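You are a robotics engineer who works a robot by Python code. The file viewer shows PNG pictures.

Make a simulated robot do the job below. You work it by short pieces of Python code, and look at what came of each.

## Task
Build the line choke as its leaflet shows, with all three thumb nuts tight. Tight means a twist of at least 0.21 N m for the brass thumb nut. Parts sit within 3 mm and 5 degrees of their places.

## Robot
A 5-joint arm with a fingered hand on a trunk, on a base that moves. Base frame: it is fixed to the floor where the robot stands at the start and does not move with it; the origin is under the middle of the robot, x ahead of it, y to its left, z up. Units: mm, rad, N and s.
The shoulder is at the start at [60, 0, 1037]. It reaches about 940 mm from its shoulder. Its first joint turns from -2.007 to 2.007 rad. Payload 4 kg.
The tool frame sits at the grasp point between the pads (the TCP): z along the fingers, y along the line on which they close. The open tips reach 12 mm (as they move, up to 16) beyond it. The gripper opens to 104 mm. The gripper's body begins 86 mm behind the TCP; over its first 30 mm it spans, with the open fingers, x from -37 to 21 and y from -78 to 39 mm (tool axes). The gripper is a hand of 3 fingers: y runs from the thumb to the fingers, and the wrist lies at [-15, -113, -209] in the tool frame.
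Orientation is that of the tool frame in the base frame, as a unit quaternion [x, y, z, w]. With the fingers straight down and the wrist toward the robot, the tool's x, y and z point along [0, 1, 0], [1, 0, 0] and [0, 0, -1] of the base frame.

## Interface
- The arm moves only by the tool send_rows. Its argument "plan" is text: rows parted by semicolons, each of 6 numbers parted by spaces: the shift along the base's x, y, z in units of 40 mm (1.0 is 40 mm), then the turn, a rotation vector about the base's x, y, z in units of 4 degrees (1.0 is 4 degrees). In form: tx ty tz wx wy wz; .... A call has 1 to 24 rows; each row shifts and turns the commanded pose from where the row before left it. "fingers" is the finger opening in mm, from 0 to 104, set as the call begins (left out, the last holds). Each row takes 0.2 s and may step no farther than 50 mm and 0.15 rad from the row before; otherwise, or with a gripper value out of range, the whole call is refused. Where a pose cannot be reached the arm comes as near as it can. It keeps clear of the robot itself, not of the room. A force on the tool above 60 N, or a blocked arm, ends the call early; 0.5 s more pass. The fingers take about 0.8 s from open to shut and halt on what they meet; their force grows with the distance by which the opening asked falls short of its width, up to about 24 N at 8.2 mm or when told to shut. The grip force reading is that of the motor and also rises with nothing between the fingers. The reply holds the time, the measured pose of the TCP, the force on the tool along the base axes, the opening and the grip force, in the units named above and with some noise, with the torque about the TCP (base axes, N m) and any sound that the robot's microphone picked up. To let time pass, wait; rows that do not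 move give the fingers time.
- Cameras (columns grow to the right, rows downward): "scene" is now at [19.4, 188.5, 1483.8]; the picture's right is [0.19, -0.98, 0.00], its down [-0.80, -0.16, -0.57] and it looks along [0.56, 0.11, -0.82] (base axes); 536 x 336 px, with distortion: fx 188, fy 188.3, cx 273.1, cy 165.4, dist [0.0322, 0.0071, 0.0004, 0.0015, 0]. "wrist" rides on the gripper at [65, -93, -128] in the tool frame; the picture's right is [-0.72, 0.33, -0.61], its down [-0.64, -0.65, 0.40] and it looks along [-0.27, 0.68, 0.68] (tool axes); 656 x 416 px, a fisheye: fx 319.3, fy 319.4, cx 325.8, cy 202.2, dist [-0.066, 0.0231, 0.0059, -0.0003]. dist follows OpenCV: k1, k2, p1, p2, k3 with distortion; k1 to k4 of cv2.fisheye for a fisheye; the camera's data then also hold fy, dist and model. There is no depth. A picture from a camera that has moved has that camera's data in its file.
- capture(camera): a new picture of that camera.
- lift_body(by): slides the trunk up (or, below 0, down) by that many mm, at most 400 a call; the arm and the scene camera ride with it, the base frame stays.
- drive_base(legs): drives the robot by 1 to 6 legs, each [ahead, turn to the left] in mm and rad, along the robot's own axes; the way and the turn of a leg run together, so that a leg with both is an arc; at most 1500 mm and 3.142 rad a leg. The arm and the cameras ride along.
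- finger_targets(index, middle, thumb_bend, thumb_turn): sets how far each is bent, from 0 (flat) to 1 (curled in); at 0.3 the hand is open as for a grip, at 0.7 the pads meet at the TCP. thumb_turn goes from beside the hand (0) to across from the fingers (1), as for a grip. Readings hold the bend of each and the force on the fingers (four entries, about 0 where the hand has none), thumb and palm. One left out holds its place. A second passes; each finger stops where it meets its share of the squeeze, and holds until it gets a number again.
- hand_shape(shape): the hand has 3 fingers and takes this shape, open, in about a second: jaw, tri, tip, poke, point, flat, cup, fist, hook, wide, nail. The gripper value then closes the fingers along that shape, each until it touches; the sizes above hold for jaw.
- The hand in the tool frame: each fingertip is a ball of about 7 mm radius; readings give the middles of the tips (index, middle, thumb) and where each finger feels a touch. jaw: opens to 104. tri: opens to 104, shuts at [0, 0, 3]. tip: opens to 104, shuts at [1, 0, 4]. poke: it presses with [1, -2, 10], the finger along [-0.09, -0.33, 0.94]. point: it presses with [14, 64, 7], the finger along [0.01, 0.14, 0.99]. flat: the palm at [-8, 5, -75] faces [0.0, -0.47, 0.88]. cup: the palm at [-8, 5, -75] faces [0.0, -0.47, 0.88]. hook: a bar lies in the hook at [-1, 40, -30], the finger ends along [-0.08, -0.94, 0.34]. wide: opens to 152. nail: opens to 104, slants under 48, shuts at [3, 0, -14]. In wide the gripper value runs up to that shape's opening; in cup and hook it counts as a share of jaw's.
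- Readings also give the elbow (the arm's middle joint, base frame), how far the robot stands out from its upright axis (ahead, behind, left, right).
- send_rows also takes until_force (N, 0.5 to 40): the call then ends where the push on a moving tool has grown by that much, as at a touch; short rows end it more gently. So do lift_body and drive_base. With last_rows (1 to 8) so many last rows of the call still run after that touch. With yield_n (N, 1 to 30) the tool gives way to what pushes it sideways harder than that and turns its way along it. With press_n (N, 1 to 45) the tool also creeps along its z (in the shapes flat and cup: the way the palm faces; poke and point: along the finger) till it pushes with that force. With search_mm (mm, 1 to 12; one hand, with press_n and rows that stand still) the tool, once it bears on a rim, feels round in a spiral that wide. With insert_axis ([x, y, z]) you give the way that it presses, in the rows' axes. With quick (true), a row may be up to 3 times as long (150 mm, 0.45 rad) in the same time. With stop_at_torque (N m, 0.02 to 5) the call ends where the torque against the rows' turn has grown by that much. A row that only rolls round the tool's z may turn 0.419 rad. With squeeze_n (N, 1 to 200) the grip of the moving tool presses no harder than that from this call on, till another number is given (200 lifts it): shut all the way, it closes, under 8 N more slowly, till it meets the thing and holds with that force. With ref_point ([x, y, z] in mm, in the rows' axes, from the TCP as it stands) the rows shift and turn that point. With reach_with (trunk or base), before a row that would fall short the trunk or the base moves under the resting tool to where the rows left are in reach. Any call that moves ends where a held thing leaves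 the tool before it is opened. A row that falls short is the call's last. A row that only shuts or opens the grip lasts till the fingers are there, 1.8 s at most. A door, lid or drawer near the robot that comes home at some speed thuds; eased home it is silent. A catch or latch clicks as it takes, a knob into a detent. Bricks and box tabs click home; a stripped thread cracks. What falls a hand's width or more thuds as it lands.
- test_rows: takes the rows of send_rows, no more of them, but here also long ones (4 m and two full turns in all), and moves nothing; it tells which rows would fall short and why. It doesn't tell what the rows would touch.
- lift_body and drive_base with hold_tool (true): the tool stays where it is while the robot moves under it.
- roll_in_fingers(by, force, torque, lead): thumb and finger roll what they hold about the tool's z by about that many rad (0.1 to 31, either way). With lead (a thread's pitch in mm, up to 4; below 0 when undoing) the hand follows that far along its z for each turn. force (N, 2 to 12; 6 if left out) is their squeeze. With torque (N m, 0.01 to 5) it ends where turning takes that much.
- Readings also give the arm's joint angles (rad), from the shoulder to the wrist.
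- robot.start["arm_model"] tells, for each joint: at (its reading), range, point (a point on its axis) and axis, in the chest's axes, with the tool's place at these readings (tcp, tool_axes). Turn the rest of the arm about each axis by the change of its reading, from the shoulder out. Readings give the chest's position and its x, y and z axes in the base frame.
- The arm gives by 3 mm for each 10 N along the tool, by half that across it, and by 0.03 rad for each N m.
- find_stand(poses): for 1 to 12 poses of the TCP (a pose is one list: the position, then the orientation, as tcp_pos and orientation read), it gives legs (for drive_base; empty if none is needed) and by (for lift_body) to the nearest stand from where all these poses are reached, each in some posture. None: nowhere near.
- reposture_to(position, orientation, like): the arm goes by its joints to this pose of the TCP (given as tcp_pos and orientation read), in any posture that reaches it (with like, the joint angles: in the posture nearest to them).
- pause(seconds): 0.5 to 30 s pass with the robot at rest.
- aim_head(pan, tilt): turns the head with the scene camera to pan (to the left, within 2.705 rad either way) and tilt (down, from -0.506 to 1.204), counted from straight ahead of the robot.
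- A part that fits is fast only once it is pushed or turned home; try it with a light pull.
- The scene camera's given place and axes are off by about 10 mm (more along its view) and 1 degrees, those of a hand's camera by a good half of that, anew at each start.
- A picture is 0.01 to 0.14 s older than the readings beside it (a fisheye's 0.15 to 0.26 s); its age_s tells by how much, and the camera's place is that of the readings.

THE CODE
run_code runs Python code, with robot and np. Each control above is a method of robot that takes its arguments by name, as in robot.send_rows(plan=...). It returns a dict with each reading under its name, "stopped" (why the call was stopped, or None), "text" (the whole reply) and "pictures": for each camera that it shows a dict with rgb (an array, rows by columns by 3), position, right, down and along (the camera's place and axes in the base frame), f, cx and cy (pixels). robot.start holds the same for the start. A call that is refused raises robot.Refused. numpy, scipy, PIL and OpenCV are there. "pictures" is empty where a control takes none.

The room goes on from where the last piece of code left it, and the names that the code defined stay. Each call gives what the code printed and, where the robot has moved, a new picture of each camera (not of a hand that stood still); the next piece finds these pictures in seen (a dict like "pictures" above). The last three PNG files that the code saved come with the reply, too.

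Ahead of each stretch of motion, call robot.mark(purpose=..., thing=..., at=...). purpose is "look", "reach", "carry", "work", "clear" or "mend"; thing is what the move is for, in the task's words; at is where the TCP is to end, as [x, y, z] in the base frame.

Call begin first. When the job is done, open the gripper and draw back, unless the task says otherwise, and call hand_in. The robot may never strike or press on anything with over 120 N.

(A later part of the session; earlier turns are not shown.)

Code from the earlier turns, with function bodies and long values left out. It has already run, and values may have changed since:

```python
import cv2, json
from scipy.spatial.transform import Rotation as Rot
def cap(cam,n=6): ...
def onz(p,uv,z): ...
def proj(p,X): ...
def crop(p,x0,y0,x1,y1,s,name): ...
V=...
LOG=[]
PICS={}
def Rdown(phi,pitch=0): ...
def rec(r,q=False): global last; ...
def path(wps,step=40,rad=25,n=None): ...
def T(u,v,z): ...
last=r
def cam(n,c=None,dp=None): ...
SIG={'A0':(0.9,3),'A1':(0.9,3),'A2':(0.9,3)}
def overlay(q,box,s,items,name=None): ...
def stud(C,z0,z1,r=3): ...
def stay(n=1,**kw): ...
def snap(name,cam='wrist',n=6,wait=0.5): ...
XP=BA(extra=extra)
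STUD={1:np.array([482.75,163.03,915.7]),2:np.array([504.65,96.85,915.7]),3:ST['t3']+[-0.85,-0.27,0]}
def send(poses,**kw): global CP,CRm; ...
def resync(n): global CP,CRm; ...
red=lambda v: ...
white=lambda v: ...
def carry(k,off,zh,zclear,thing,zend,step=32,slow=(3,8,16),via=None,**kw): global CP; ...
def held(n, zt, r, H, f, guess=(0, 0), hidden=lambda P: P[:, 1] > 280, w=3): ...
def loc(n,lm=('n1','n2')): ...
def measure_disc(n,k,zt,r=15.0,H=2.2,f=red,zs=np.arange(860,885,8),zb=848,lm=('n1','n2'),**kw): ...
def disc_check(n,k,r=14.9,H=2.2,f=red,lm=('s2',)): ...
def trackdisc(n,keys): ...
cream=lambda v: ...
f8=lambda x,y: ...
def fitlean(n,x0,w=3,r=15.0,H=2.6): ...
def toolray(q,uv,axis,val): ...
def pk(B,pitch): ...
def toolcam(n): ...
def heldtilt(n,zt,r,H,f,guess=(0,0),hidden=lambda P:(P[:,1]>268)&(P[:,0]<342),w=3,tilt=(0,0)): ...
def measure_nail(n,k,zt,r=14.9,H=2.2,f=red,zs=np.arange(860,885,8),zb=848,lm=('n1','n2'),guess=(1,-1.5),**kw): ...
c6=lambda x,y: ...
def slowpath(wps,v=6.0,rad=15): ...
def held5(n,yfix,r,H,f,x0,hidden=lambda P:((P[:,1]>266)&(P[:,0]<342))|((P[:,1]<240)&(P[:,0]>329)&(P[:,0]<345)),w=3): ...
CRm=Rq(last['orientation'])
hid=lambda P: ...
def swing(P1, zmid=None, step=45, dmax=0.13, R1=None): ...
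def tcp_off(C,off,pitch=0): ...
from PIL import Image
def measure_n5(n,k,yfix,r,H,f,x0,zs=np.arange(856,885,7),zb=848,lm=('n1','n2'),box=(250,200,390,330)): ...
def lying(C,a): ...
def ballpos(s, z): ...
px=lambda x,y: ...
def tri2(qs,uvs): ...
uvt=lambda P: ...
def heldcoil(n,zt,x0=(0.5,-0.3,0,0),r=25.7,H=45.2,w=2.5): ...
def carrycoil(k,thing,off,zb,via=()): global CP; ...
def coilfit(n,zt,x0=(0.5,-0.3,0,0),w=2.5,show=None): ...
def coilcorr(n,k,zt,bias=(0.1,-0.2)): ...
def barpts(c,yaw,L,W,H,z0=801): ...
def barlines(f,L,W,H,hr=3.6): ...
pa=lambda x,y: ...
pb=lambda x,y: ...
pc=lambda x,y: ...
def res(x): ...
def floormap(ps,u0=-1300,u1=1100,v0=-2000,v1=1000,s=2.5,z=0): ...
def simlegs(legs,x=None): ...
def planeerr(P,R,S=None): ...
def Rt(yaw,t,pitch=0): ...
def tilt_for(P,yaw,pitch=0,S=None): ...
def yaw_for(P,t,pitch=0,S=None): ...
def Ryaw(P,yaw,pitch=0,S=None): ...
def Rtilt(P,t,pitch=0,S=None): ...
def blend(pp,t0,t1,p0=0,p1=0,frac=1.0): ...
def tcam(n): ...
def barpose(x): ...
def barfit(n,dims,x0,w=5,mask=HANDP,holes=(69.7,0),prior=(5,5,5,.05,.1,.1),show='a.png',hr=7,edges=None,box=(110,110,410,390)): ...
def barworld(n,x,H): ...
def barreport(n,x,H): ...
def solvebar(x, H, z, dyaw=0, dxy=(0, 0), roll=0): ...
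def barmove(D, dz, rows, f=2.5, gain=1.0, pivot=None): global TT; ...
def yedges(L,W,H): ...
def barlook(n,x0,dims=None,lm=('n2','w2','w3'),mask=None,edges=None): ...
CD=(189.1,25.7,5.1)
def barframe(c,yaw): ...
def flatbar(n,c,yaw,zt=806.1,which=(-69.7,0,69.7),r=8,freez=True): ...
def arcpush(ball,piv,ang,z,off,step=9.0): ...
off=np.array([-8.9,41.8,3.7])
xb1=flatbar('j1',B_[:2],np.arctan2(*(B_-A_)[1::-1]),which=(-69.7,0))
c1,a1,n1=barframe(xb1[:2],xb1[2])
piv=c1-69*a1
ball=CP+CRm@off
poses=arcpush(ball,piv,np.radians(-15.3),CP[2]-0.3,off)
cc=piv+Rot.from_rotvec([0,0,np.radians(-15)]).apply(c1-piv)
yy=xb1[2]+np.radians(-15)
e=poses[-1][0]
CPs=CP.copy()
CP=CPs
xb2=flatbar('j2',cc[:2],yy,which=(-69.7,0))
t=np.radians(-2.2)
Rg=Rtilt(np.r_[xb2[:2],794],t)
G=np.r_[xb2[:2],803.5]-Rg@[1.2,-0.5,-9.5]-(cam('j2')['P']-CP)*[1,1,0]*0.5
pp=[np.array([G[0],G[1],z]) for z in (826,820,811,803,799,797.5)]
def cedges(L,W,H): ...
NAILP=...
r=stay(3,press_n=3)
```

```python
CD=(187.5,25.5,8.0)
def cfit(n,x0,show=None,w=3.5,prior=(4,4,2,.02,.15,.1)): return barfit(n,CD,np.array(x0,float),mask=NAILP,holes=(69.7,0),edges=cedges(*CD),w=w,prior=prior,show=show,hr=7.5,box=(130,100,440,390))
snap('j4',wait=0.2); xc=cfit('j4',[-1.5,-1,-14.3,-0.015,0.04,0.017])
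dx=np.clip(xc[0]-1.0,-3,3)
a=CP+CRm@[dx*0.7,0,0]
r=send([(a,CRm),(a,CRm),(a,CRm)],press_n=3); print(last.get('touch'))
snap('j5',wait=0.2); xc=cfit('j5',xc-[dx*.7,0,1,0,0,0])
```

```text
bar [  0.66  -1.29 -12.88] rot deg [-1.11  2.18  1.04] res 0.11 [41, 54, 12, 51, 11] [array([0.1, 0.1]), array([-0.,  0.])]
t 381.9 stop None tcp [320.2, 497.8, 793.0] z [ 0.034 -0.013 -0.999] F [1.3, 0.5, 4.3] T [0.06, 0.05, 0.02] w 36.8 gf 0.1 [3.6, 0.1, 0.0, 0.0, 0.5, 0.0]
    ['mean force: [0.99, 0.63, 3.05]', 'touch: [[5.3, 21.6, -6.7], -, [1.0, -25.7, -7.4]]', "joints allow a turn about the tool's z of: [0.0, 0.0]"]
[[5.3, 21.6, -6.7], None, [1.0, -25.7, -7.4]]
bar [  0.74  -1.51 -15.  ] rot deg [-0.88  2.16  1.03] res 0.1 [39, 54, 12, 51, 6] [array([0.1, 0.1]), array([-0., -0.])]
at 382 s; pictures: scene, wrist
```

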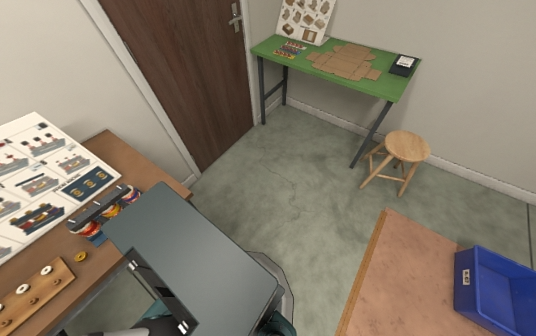

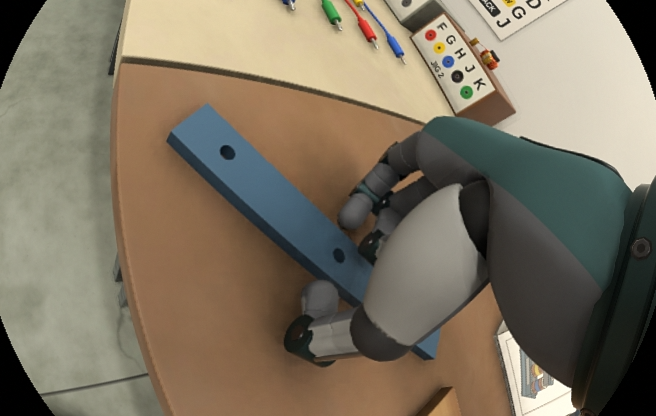

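```python
r=stay(2,fingers=0,squeeze_n=12,press_n=3); print(last['fingertips'],last.get('touch'))
snap('j6',wait=0.3); xc=cfit('j6',xc)
assert last['gripper_force']>6
robot.mark(purpose='carry',thing='clamp bar',at=[504.6,96.9,887])
P0=CP.copy(); pp=[P0+[0,0,z] for z in (2,5,9,14,20,25,28)]
r=send([(p,Rtilt(p,t)) for p in pp]); print(last['fingertips'],last.get('touch'))
snap('j7'); xc=cfit('j7',xc,show='a.png',w=5)
```

```text
t 382.8 stop None tcp [320.6, 498.0, 792.5] z [ 0.034 -0.011 -0.999] F [0.9, 1.7, 3.0] T [0.0, -0.01, 0.02] w 26.3 gf 6.6 [2.9, 0.0, 0.0, 0.0, 0.3, 0.1]
    ['mean force: [0.58, 0.88, 3.64]', 'touch: [[5.9, 12.4, -7.9], -, -]', "joints allow a turn about the tool's z of: [0.0, 0.0]"]
[[3.0, 17.4, -14.5], [-9.9, -3.8, -47.8], [1.5, -24.2, -15.0]] [[5.9, 12.4, -7.9], None, None]
bar [ -0.05  -2.16 -14.9 ] rot deg [-0.89  1.98  1.09] res 0.11 [40, 54, 12, 51, 4] [array([0.1, 0.1]), array([ 0., -0.])]
t 384.7 stop None tcp [319.5, 497.0, 819.2] z [ 0.032 -0.021 -0.999] F [0.6, 0.0, -1.2] T [0.02, 0.0, 0.0] w 20.1 gf 11.7 [11.4, 0.0, 0.1, 0.0, 11.3, 0.0]
    ['touch: [[0.0, 11.6, -10.4], -, [1.1, -13.6, -11.1]]', "joints allow a turn about the tool's z of: [0.0, 0.0]"]
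[[3.4, 16.9, -13.0], [-9.6, -3.6, -59.3], [2.0, -20.2, -14.1]] [[0.0, 11.6, -10.4], None, [1.1, -13.6, -11.1]]
bar [  0.29  -1.48 -13.97] rot deg [-0.95  1.68  0.64] res 0.1 [40, 54, 12, 50, 5] [array([0. , 0.3]), array([0. , 0.1])]
at 385 s; pictures: scene, wrist, a.png
```

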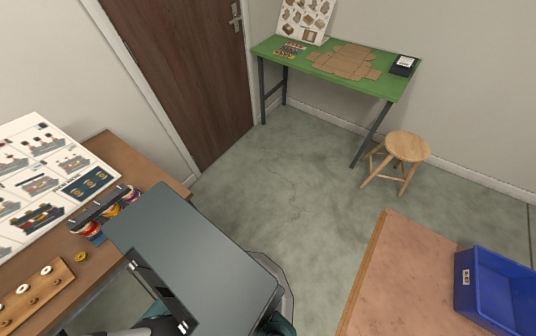

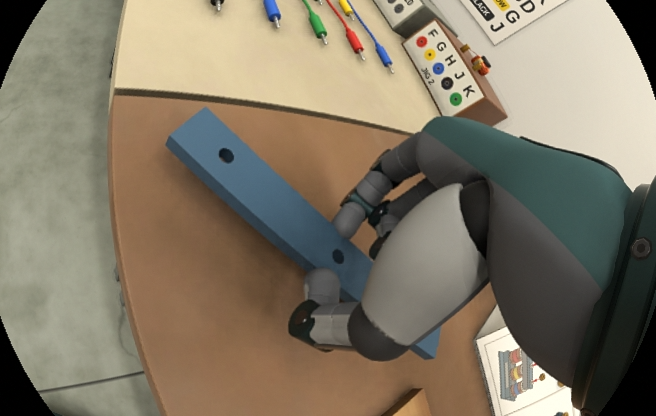

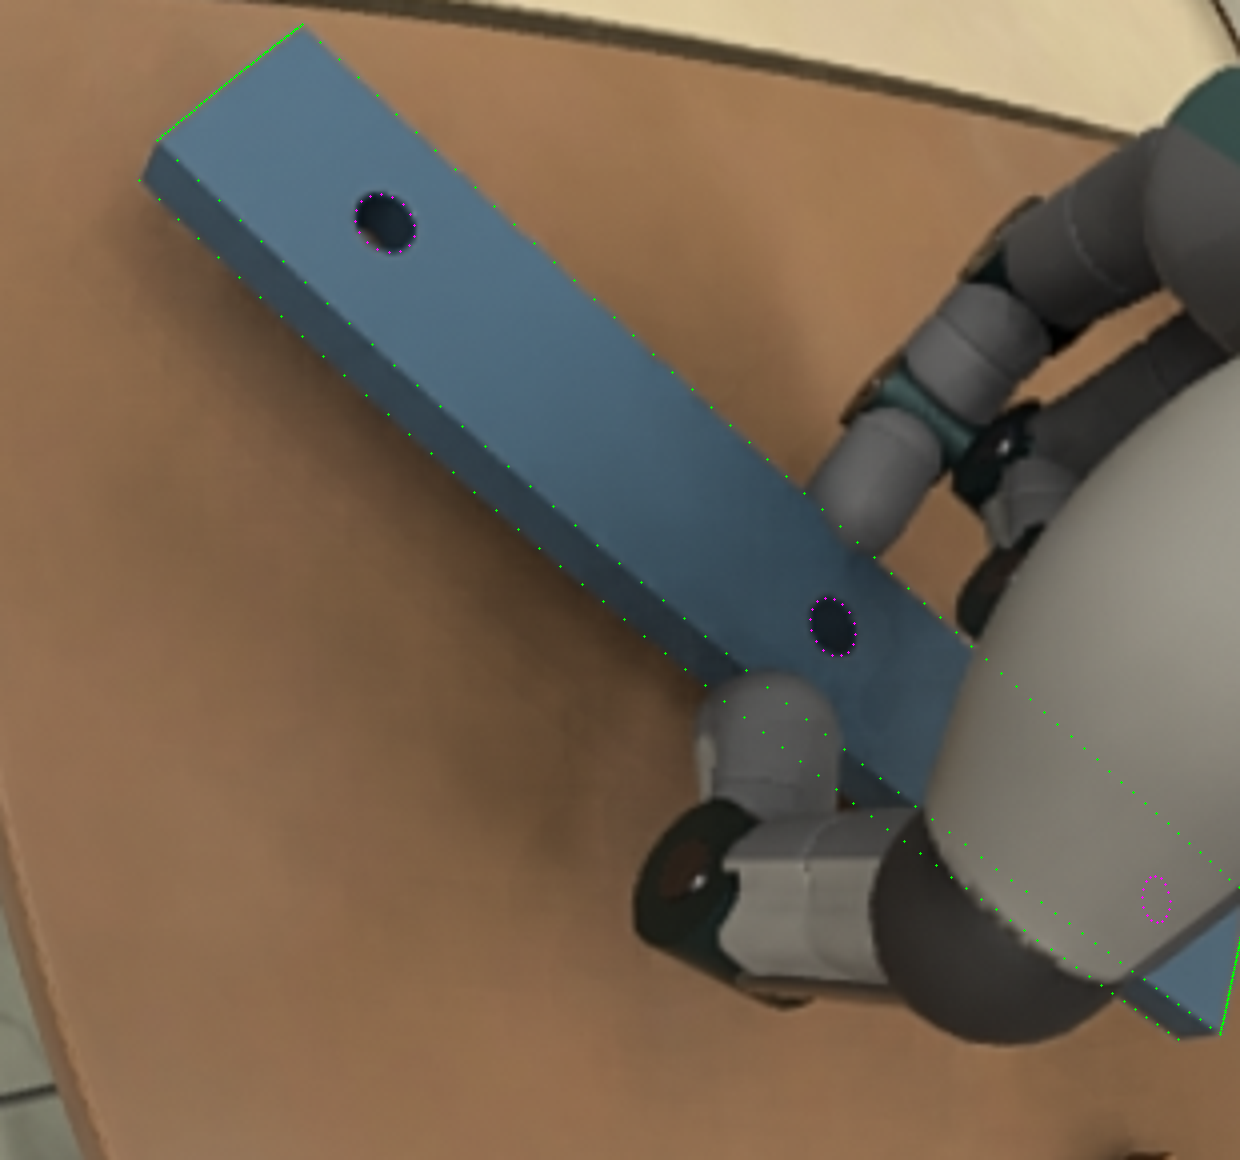

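```python
resync('j7')
P_,R_,v_=solvebar(xc,8.0,928.0); print(P_)
pp=slowpath([[CP[0]+3,CP[1]-8,880],T(490,250,926),T(506,60,928),P_+[0,0,2]],v=27,rad=60); print(len(pp))
assert len(pp)<=24
poses=blend(pp,t,v_[1],0,0.7*v_[2])
print(np.round([np.r_[uvt(p)] for p,_ in poses][::3]))
r=send(poses); TT,PP=v_[1],0.7*v_[2]; print(last['fingertips'],last.get('touch'))
def clook(n,x0,lm=('n2','w2','w3')):
    SIG[n]=(1.5,4.0); q=loc(n,lm); x=cfit(n,x0,w=4,prior=(3,3,.7,.01,.15,.1))
    D=barreport(n,x,8.0); print('P-CP',q['P']-CP)
    f=barpose(x); W=lambda *a:q['P']+f(*a)@q['R'].T
    overlay(q,(130,100,440,390),4,sum([stud(STUD[k],893.9,915.7) for k in STUD],[])+[(W(*np.linspace(a,b,60).T),(0,255,0)) for a,b in cedges(*CD)],'a.png')
    return x,D
xc,D=clook('j8',xc)
```

```text
yaw,tilt,pitch [18.796 -6.675  1.008] bar slope deg (left end up +) -4.99429135459452
[506.222  96.101 922.101]
21
[[463. 367. 827.]
 [469. 336. 886.]
 [485. 266. 916.]
 [495. 189. 927.]
 [502. 110. 927.]
 [507.  32. 927.]
 [509. -47. 925.]]
t 389.4 stop None tcp [507.3, 96.0, 925.0] z [ 0.022 -0.116 -0.993] F [0.5, -0.1, -0.4] T [0.02, -0.02, 0.03] w 19.7 gf 11.9 [10.8, 0.1, 0.0, 0.1, 10.6, 0.0]
    ['touch: [[1.5, 11.6, -10.2], -, [-0.3, -14.6, -10.9]]', "joints allow a turn about the tool's z of: [0.0, 0.0]"]
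[[3.4, 16.9, -13.0], [-9.6, -3.6, -59.3], [2.0, -20.2, -14.1]] [[1.5, 11.6, -10.2], None, [-0.3, -14.6, -10.9]]
j8 68 dp [-1.419  1.33   0.201 -2.08  -1.046  5.714] rms 0.22898866769177487
bar [  0.23  -1.42 -14.07] rot deg [-1.44  1.28  0.47] res 0.16 [40, 55, 12, 50, 3] [array([-0.1,  0.2]), array([0. , 0.2])]
to go (u,v,z): [[0.5, -0.8, -8.6], [-0.2, -1.1, -15.5], [-1.0, -1.5, -22.5]]
P-CP [-0.33   1.171  1.107]
at 389 s; pictures: scene, wrist, a.png
```

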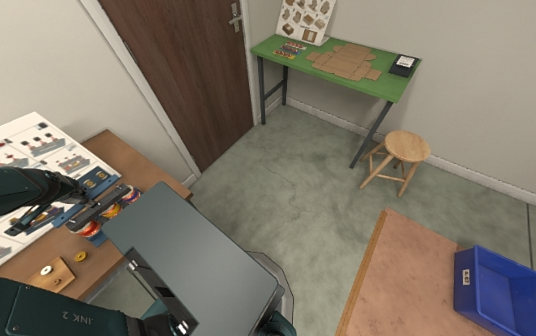

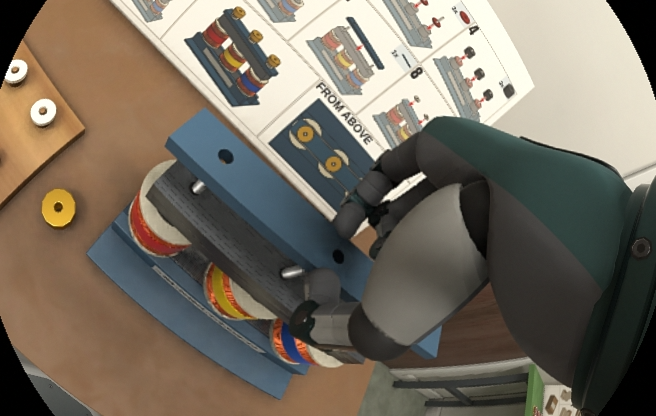

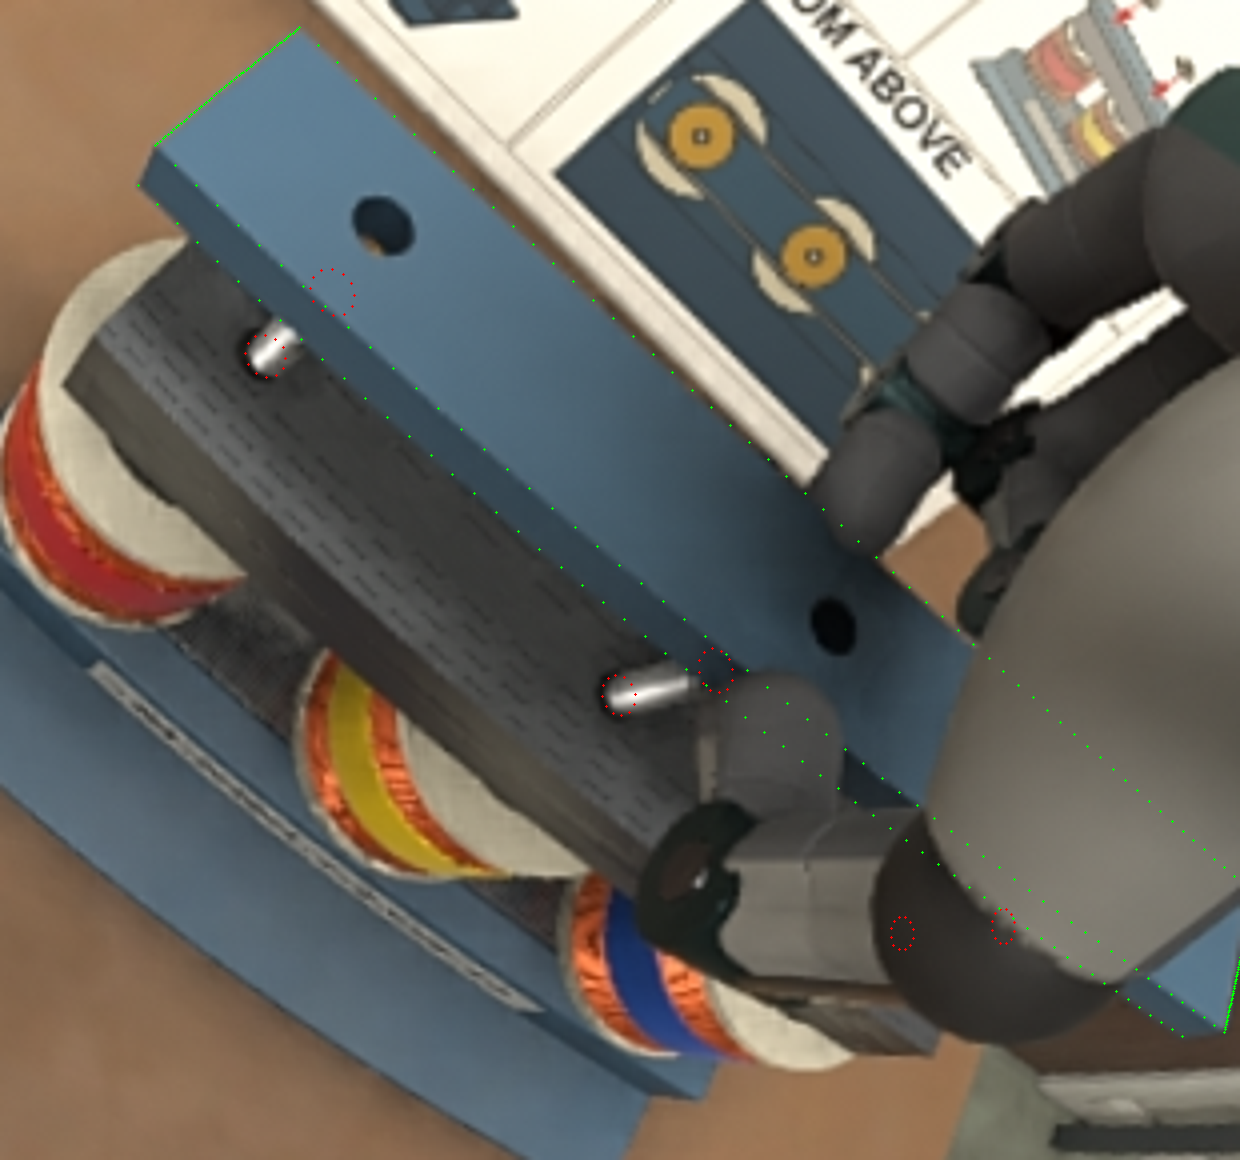

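```python
BOT=barpose(xc)(0,0,8.0); D2=D.copy(); D2[:,:2]-=0.2*V[:2]
r=barmove(D2,0,(2,4.5,6.5,7.6),f=0,gain=0.9)
xc,D=clook('j9',xc)
```

```text
dyaw -0.5692744321591647 tilt -6.237146844030403 shift [ 0.212 -1.165  0.   ]
t 390.6 stop None tcp [506.2, 93.6, 918.2] z [ 0.021 -0.114 -0.993] F [0.1, 0.0, 0.3] T [0.01, -0.04, 0.01] w 15.8 gf 0.1 [0.1, 0.1, 0.1, 0.0, 0.0, 0.0]
    ["joints allow a turn about the tool's z of: [0.0, 0.0]"]
j9 62 dp [-0.349  0.518 -0.359  0.891  0.143  0.748] rms 0.2507757513373827
bar [  4.45  -4.1  -19.82] rot deg [-13.84 -10.31   6.13] res 0.69 [36, 33, 0, 34, 0] [array([ 0. , -3.6]), array([-0. ,  3.7])]
to go (u,v,z): [[-7.1, 1.9, 6.6], [1.4, -1.4, -12.7], [9.8, -4.8, -32.0]]
P-CP [-0.218 -0.633  0.085]
at 391 s; pictures: scene, wrist, a.png
```

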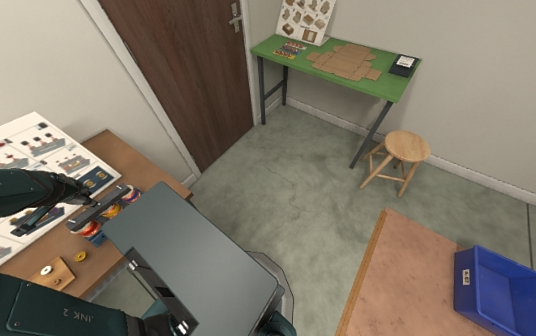

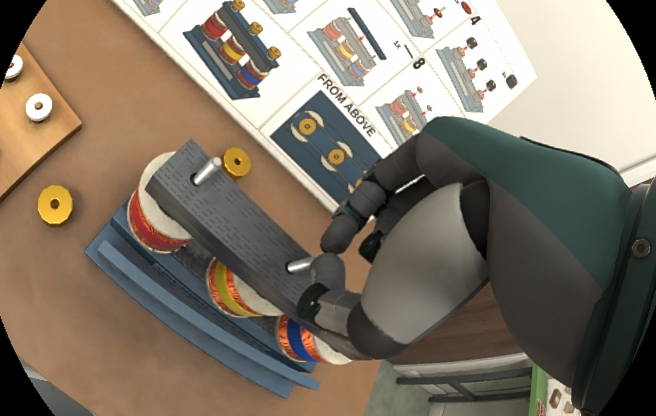

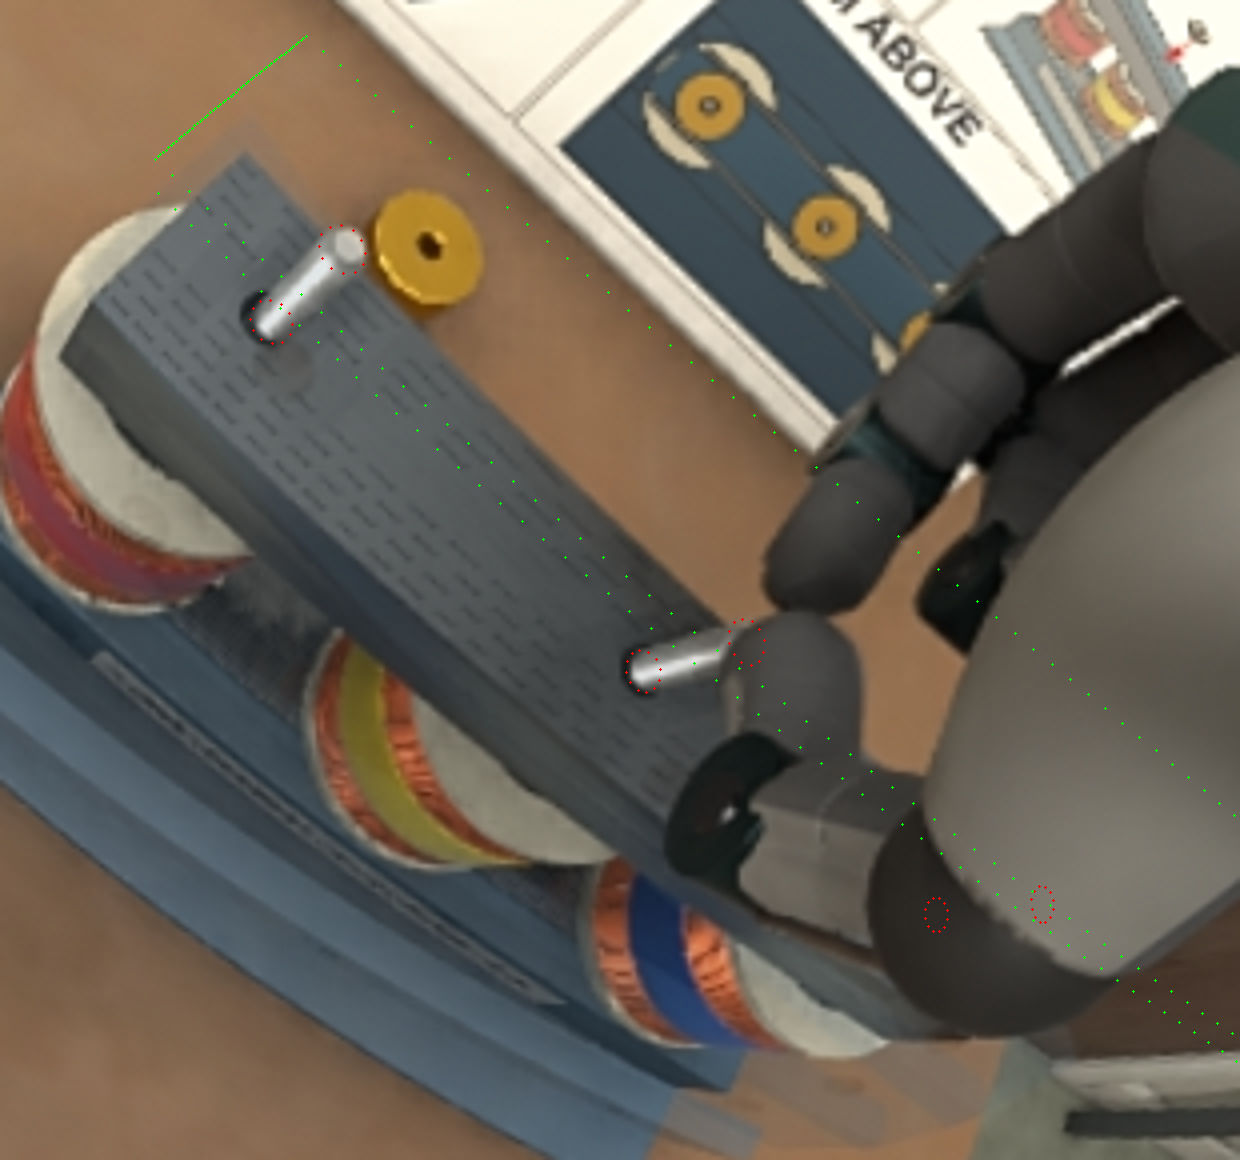

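```python
print(LOG[-1]); 
q=loc('k0',('n2','w2','w3'))
crop(PICS['k0'],60,190,360,416,4,'a.png')
s=cap('scene'); crop(s,20,170,170,290,8,'s.png')
```

```text
{'stopped': None, 'text': "time_s: 390.6\ntcp_pos: [506.2, 93.6, 918.2]\norientation: [0.585, 0.809, -0.04, 0.042]\nft_force: [0.1, 0.0, 0.3]\nft_torque: [0.01, -0.04, 0.01]\nwidth: 15.8\ngripper_force: 0.1\nshape: nail\nbend: [0.76, 1.0, 0.5, 1.0]\nfinger forces: [0.1, 0.1, 0.1, 0.0, 0.0, 0.0]\nfingertips: [[2.8, 8.6, -17.4], [-9.6, -3.6, -59.3], [3.3, -14.6, -16.4]]\njoint angles: [1.7, 0.229, 0.0, 2.149, 0.0, 0.127, -0.192]\nelbow: [129.2, 23.8, 1360.4]\njoints allow a turn about the tool's z of: [0.0, 0.0]\ntrunk travel left (down, up): [-550.0, 440.0]\nrobot x, y, heading: [37.0, -52.6, 1.868]\nstands out: [286.0, 286.0, 326.0, 548.0]\nchest position: [36.5, -53.7, 1038.4]\nchest axes: [[-0.2906, 0.9568, 0.0], [-0.9568, -0.2906, -0.0001], [-0.0001, -0.0001, 1.0]]\nhead pan, tilt: [-2.499, 0.951]", 'time_s': 390.6, 'tcp_pos': [506.2, 93.6, 918.2], 'orientation': [0.585, 0.809, -0.04, 0.042], 'ft_force': [0.1, 0.0, 0.3], 'ft_torque': [0.01, -0.04, 0.01], 'width': 15.8, 'gripper_force': 0.1, 'shape': 'nail', 'bend': [0.76, 1.0, 0.5, 1.0], 'finger forces': [0.1, 0.1, 0.1, 0.0, 0.0, 0.0], 'fingertips': [[2.8, 8.6, -17.4], [-9.6, -3.6, -59.3], [3.3, -14.6, -16.4]], 'joint angles': [1.7, 0.229, 0.0, 2.149, 0.0, 0.127, -0.192], 'elbow': [129.2, 23.8, 1360.4], "joints allow a turn about the tool's z of": [0.0, 0.0], 'trunk travel left (down, up)': [-550.0, 440.0], 'robot x, y, heading': [37.0, -52.6, 1.868], 'stands out': [286.0, 286.0, 326.0, 548.0], 'chest position': [36.5, -53.7, 1038.4], 'chest axes': [[-0.2906, 0.9568, 0.0], [-0.9568, -0.2906, -0.0001], [-0.0001, -0.0001, 1.0]], 'head pan, tilt': [-2.499, 0.951]}
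k0 61 dp [-0.326  0.525 -0.26   0.436  0.384  0.61 ] rms 0.2530359450840275
at 391 s; pictures: a.png, s.png
```

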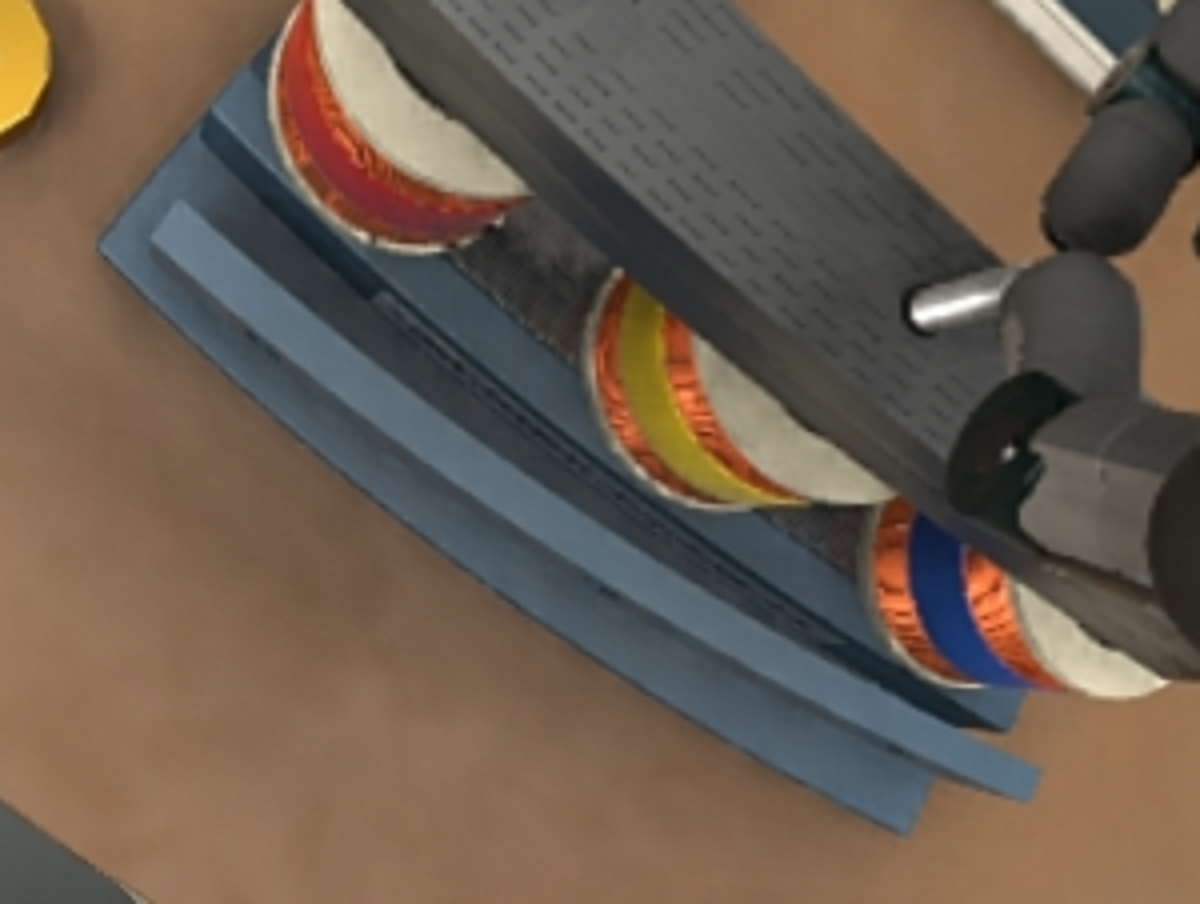

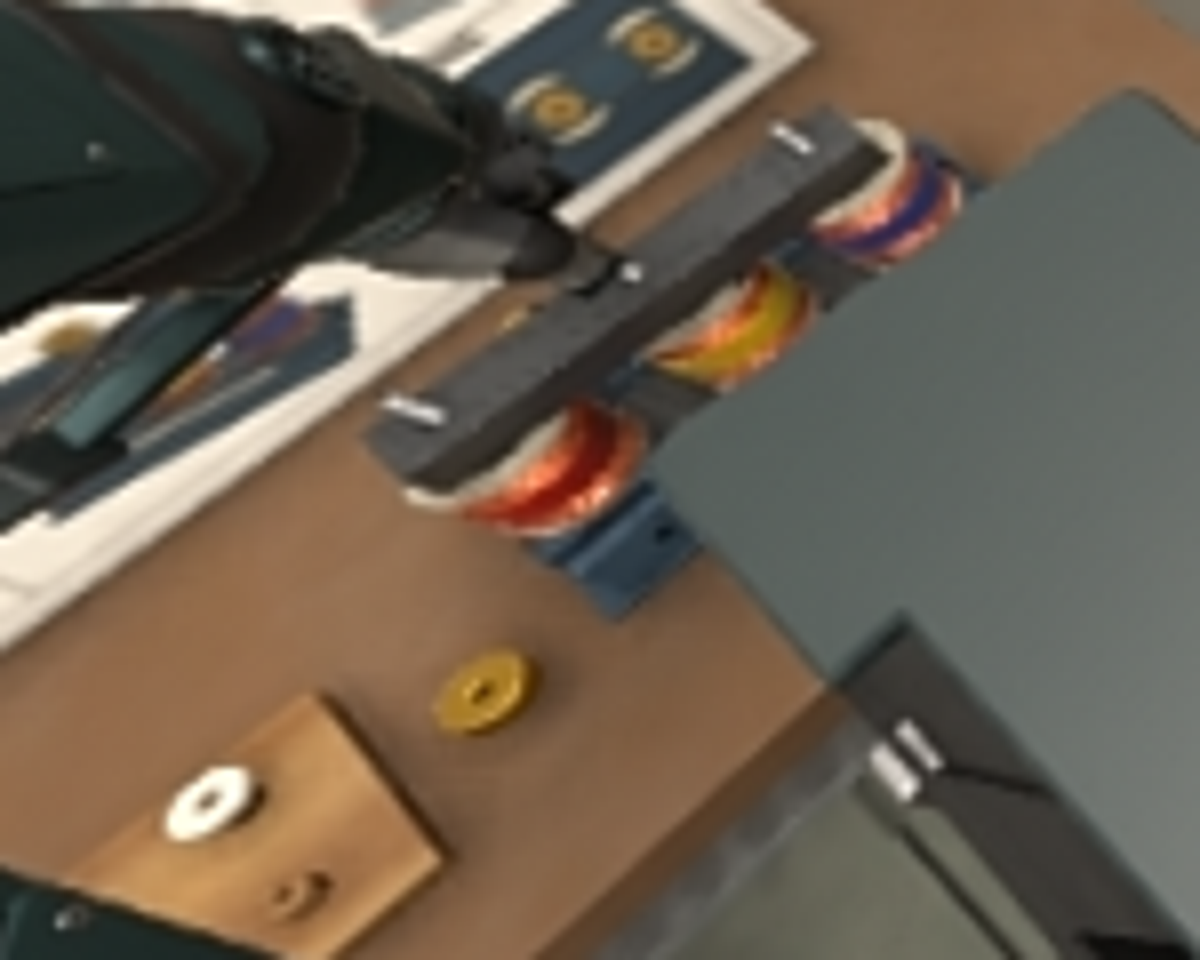

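```python
q=cam('k0'); pk_=lambda x,y:np.array([60+x/4-.375,190+y/4-.375])
for z in (829,831,833):
    cs=[onz(q,pk_(*a),z) for a in ((150,237),(180,200),(1042,768),(1030,802))]; print(z,[uvt(c).tolist() for c in cs],np.linalg.norm(cs[0]-cs[3]),np.linalg.norm(cs[1]-cs[2]))
for z in (804,806): print(z,[uvt(onz(q,pk_(*a),z)).tolist() for a in ((100,243),(905,831),(203,137),(215,105))])
print(uvt(XP['n3']),uvt(XP['n2']),uvt(XP['n1']),[uvt(STUD[k]) for k in STUD])
crop(PICS['h1'],160,80,330,230,6,'a.png')
qq=cam('h1'); print(uvt(onz(qq,np.array([288.5,215.]),798.3)))
```

```text
829 [[459.5, 20.0, 829.0], [467.6, 19.9, 829.0], [477.7, -178.5, 829.0], [469.4, -179.0, 829.0]] 199.2124633698418 198.70185592432244
831 [[459.1, 19.8, 831.0], [467.1, 19.8, 831.0], [477.2, -176.7, 831.0], [469.0, -177.2, 831.0]] 197.26323266782498 196.75762135403684
833 [[458.7, 19.7, 833.0], [466.7, 19.6, 833.0], [476.7, -175.0, 833.0], [468.5, -175.4, 833.0]] 195.31400196580822 194.81338678375118
804 [[456.4, 28.7, 804.0], [454.8, -170.8, 804.0], [484.8, 26.3, 804.0], [490.9, 28.5, 804.0]]
806 [[456.1, 28.4, 806.0], [454.5, -169.3, 806.0], [484.3, 26.1, 806.0], [490.3, 28.3, 806.0]]
[ 401.4 -151.   815.4] [461.6  65.3 815.5] [598.9 -17.4 815.2] [array([509.5,  -1. , 915.7]), array([509. , -70.7, 915.7]), array([ 508.3, -140.5,  915.7])]
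[ 564.8 -167.1  798.3]
at 391 s; pictures: a.png
```

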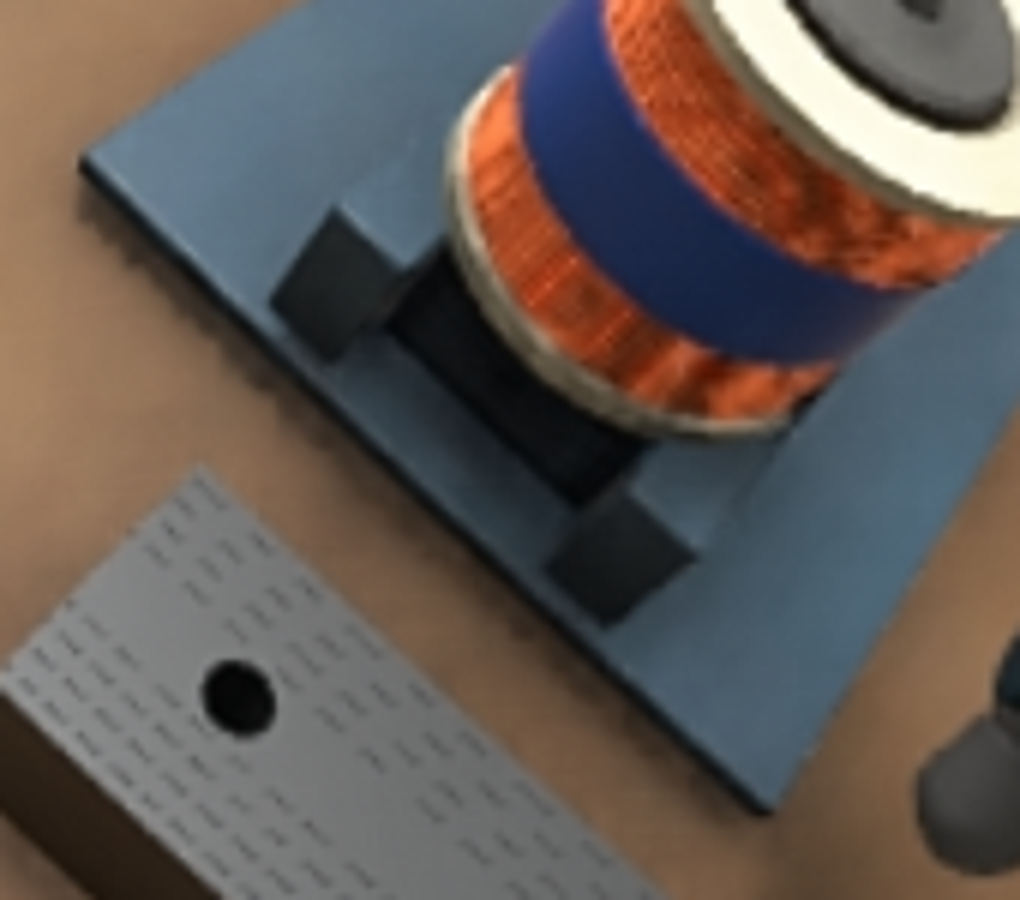

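```python
p=PICS['k0']; im=p['rgb'].astype(float); im2=np.clip((im-20)*2.0,0,255).astype(np.uint8); pp_=dict(p); pp_['rgb']=im2
crop(pp_,80,225,180,315,11,'a.png'); crop(pp_,235,335,335,410,11,'b.png')
```

```text
at 391 s; pictures: a.png, b.png
```

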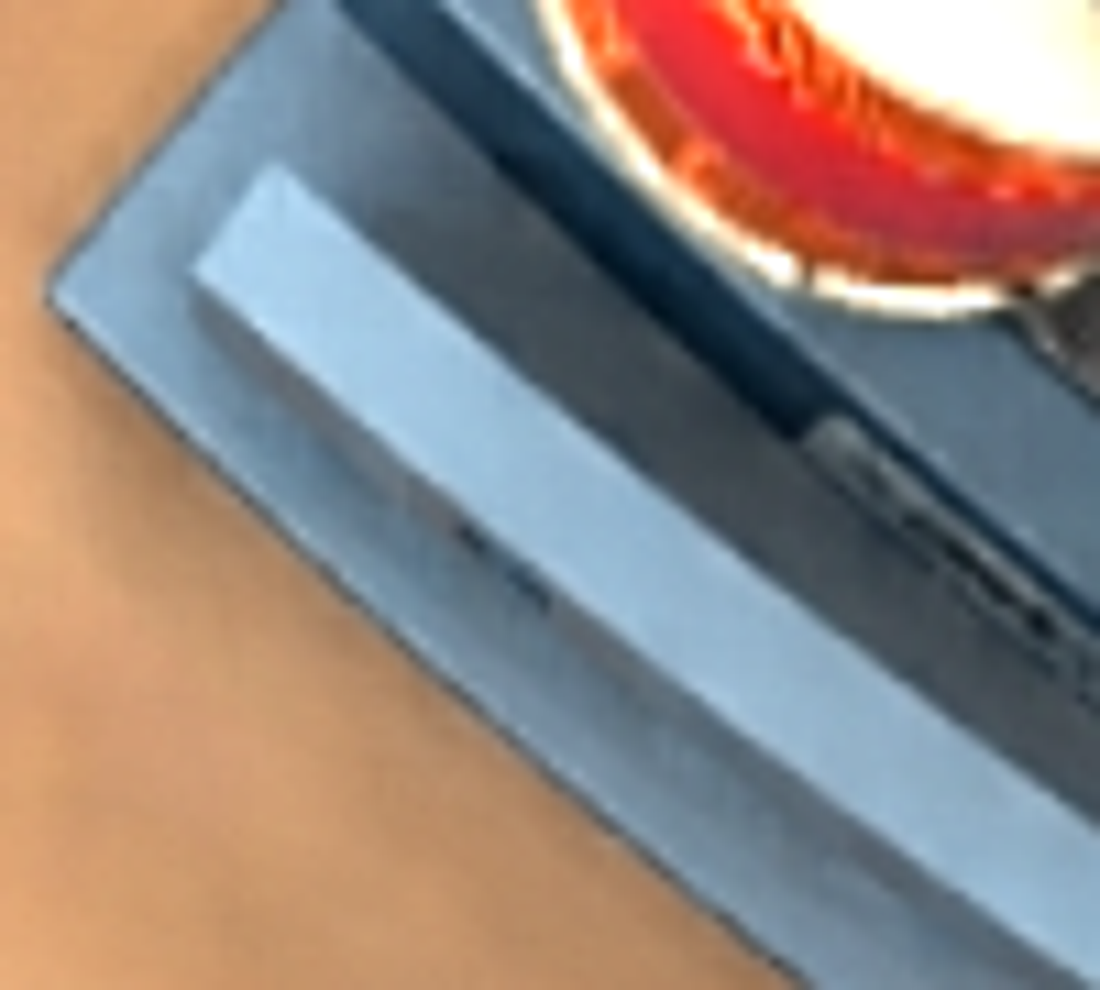

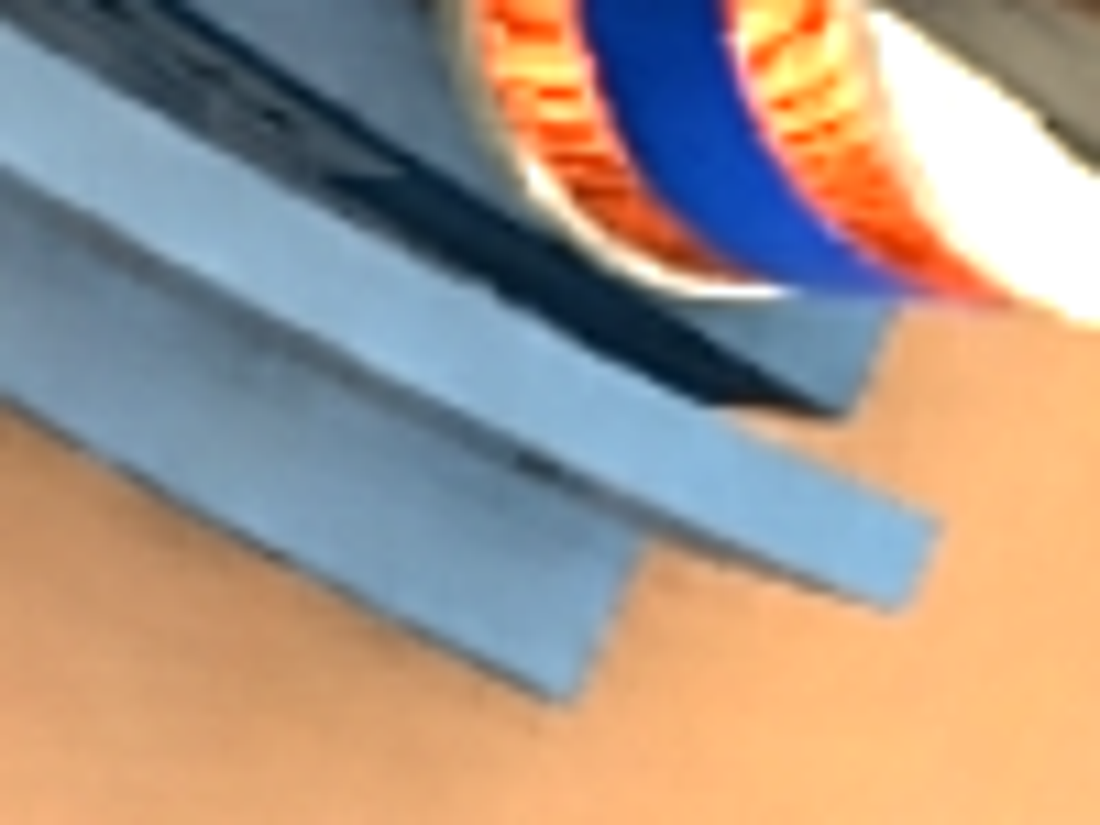

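```python
q=cam('k0'); print(uvt(q['position']))
a11=lambda x,y:np.array([80+x/11-.455,225+y/11-.455]); b11=lambda x,y:np.array([235+x/11-.455,335+y/11-.455])
holes=[a11(505,570),pk_(607,590),b11(545,467)]
for z in (815,820,825,830):
    hs=[onz(q,h,z) for h in holes]; print(z,[uvt(c).tolist() for c in hs],np.linalg.norm(np.diff(hs,axis=0),axis=1))
cs=[a11(190,270),a11(275,163),b11(940,520),b11(900,608)]
for z in (830,835,840):
    c=[onz(q,h,z) for h in cs]; print(z,[uvt(x).tolist() for x in c],np.linalg.norm(c[0]-c[3]),np.linalg.norm(c[1]-c[2]))
for z in (804,808,812,816): print(z,uvt(onz(q,a11(192,310),z)),uvt(onz(q,b11(640,535),z)),uvt(onz(q,b11(790,592),z)))
# plate and rail corners from two views
q2=cam('g2'); q9=cam('h7'); 
print(uvt(tri2([q,cam('h0')],[b11(565,698),np.array([30+148/3,90+408/3])-0.33])))
print(uvt(tri2([q,q2],[b11(565,698),np.array([467,661])/2-.25])),uvt(tri2([q,q2],[a11(50,295),np.array([57,680])/2-.25])))
```

```text
[ 423.     1.8 1033.4]
815 [[461.6, -5.6, 815.0], [465.6, -80.3, 815.0], [469.0, -152.4, 815.0]] [74.881 72.142]
820 [[460.7, -5.4, 820.0], [464.6, -78.4, 820.0], [468.0, -148.9, 820.0]] [73.167 70.49 ]
825 [[459.8, -5.2, 825.0], [463.6, -76.6, 825.0], [466.9, -145.3, 825.0]] [71.453 68.839]
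830 [[458.9, -5.0, 830.0], [462.6, -74.7, 830.0], [465.9, -141.8, 830.0]] [69.739 67.187]
830 [[459.0, 20.0, 830.0], [467.4, 20.0, 830.0], [477.2, -177.6, 830.0], [469.2, -177.2, 830.0]] 197.40239159905425 197.81225405587566
835 [[458.1, 19.5, 835.0], [466.3, 19.6, 835.0], [475.9, -173.2, 835.0], [468.0, -172.8, 835.0]] 192.5498520083316 192.94963923869625
840 [[457.3, 19.1, 840.0], [465.2, 19.1, 840.0], [474.6, -168.7, 840.0], [466.9, -168.4, 840.0]] 187.69731241760897 188.08702442151676
804 [461.8  20.6 804. ] [ 470.1 -171.4  804. ] [ 471.8 -188.1  804. ]
808 [461.1  20.3 808. ] [ 469.3 -168.4  808. ] [ 470.9 -184.8  808. ]
812 [460.4  19.9 812. ] [ 468.4 -165.3  812. ] [ 470.1 -181.5  812. ]
816 [459.7  19.6 816. ] [ 467.6 -162.3  816. ] [ 469.2 -178.1  816. ]
[ 453.  -171.2  804.8]
[ 453.7 -167.6  808.7] [454.5  27.7 813. ]
at 391 s; pictures: none, as the robot has not moved
```

```python
C0=T(454.5,28.3,808)
ns=['d0','d2','d3','e5','c5','f7','k0']; tiles=[]
for n in ns:
    qq=cam(n); uv=proj(qq,C0); x,y=int(round(uv[0])),int(round(uv[1]))
    im=Image.fromarray(PICS[n]['rgb']).crop((x-14,y-14,x+14,y+14)).resize((280,280),Image.BICUBIC); a=np.array(im)
    for z,col in ((801,(255,255,0)),(805,(0,255,0)),(809,(255,0,0)),(813,(255,0,255))):
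        w=proj(qq,T(454.5,28.3,z)); cv2.circle(a,(int((w[0]-x+14.5)*10),int((w[1]-y+14.5)*10)),2,col,-1)
    tiles.append(a); print(n,x,y,uvt(qq['position']))
tiles.append(np.zeros_like(a))
Image.fromarray(np.vstack([np.hstack(tiles[:4]),np.hstack(tiles[4:])])).save('a.png')
crop(PICS['d3'],110,10,400,200,4,'b.png')
```

```text
d0 227 187 [381.2  75.6 929.2]
d2 152 210 [376.5  52.9 984.7]
d3 129 151 [369.6  35.9 938.9]
e5 225 364 [453.4  95.3 990.9]
c5 181 281 [ 425.6   65.  1056. ]
f7 223 362 [453.5  90.5 980.3]
k0 83 252 [ 423.     1.8 1033.4]
at 391 s; pictures: a.png, b.png
```

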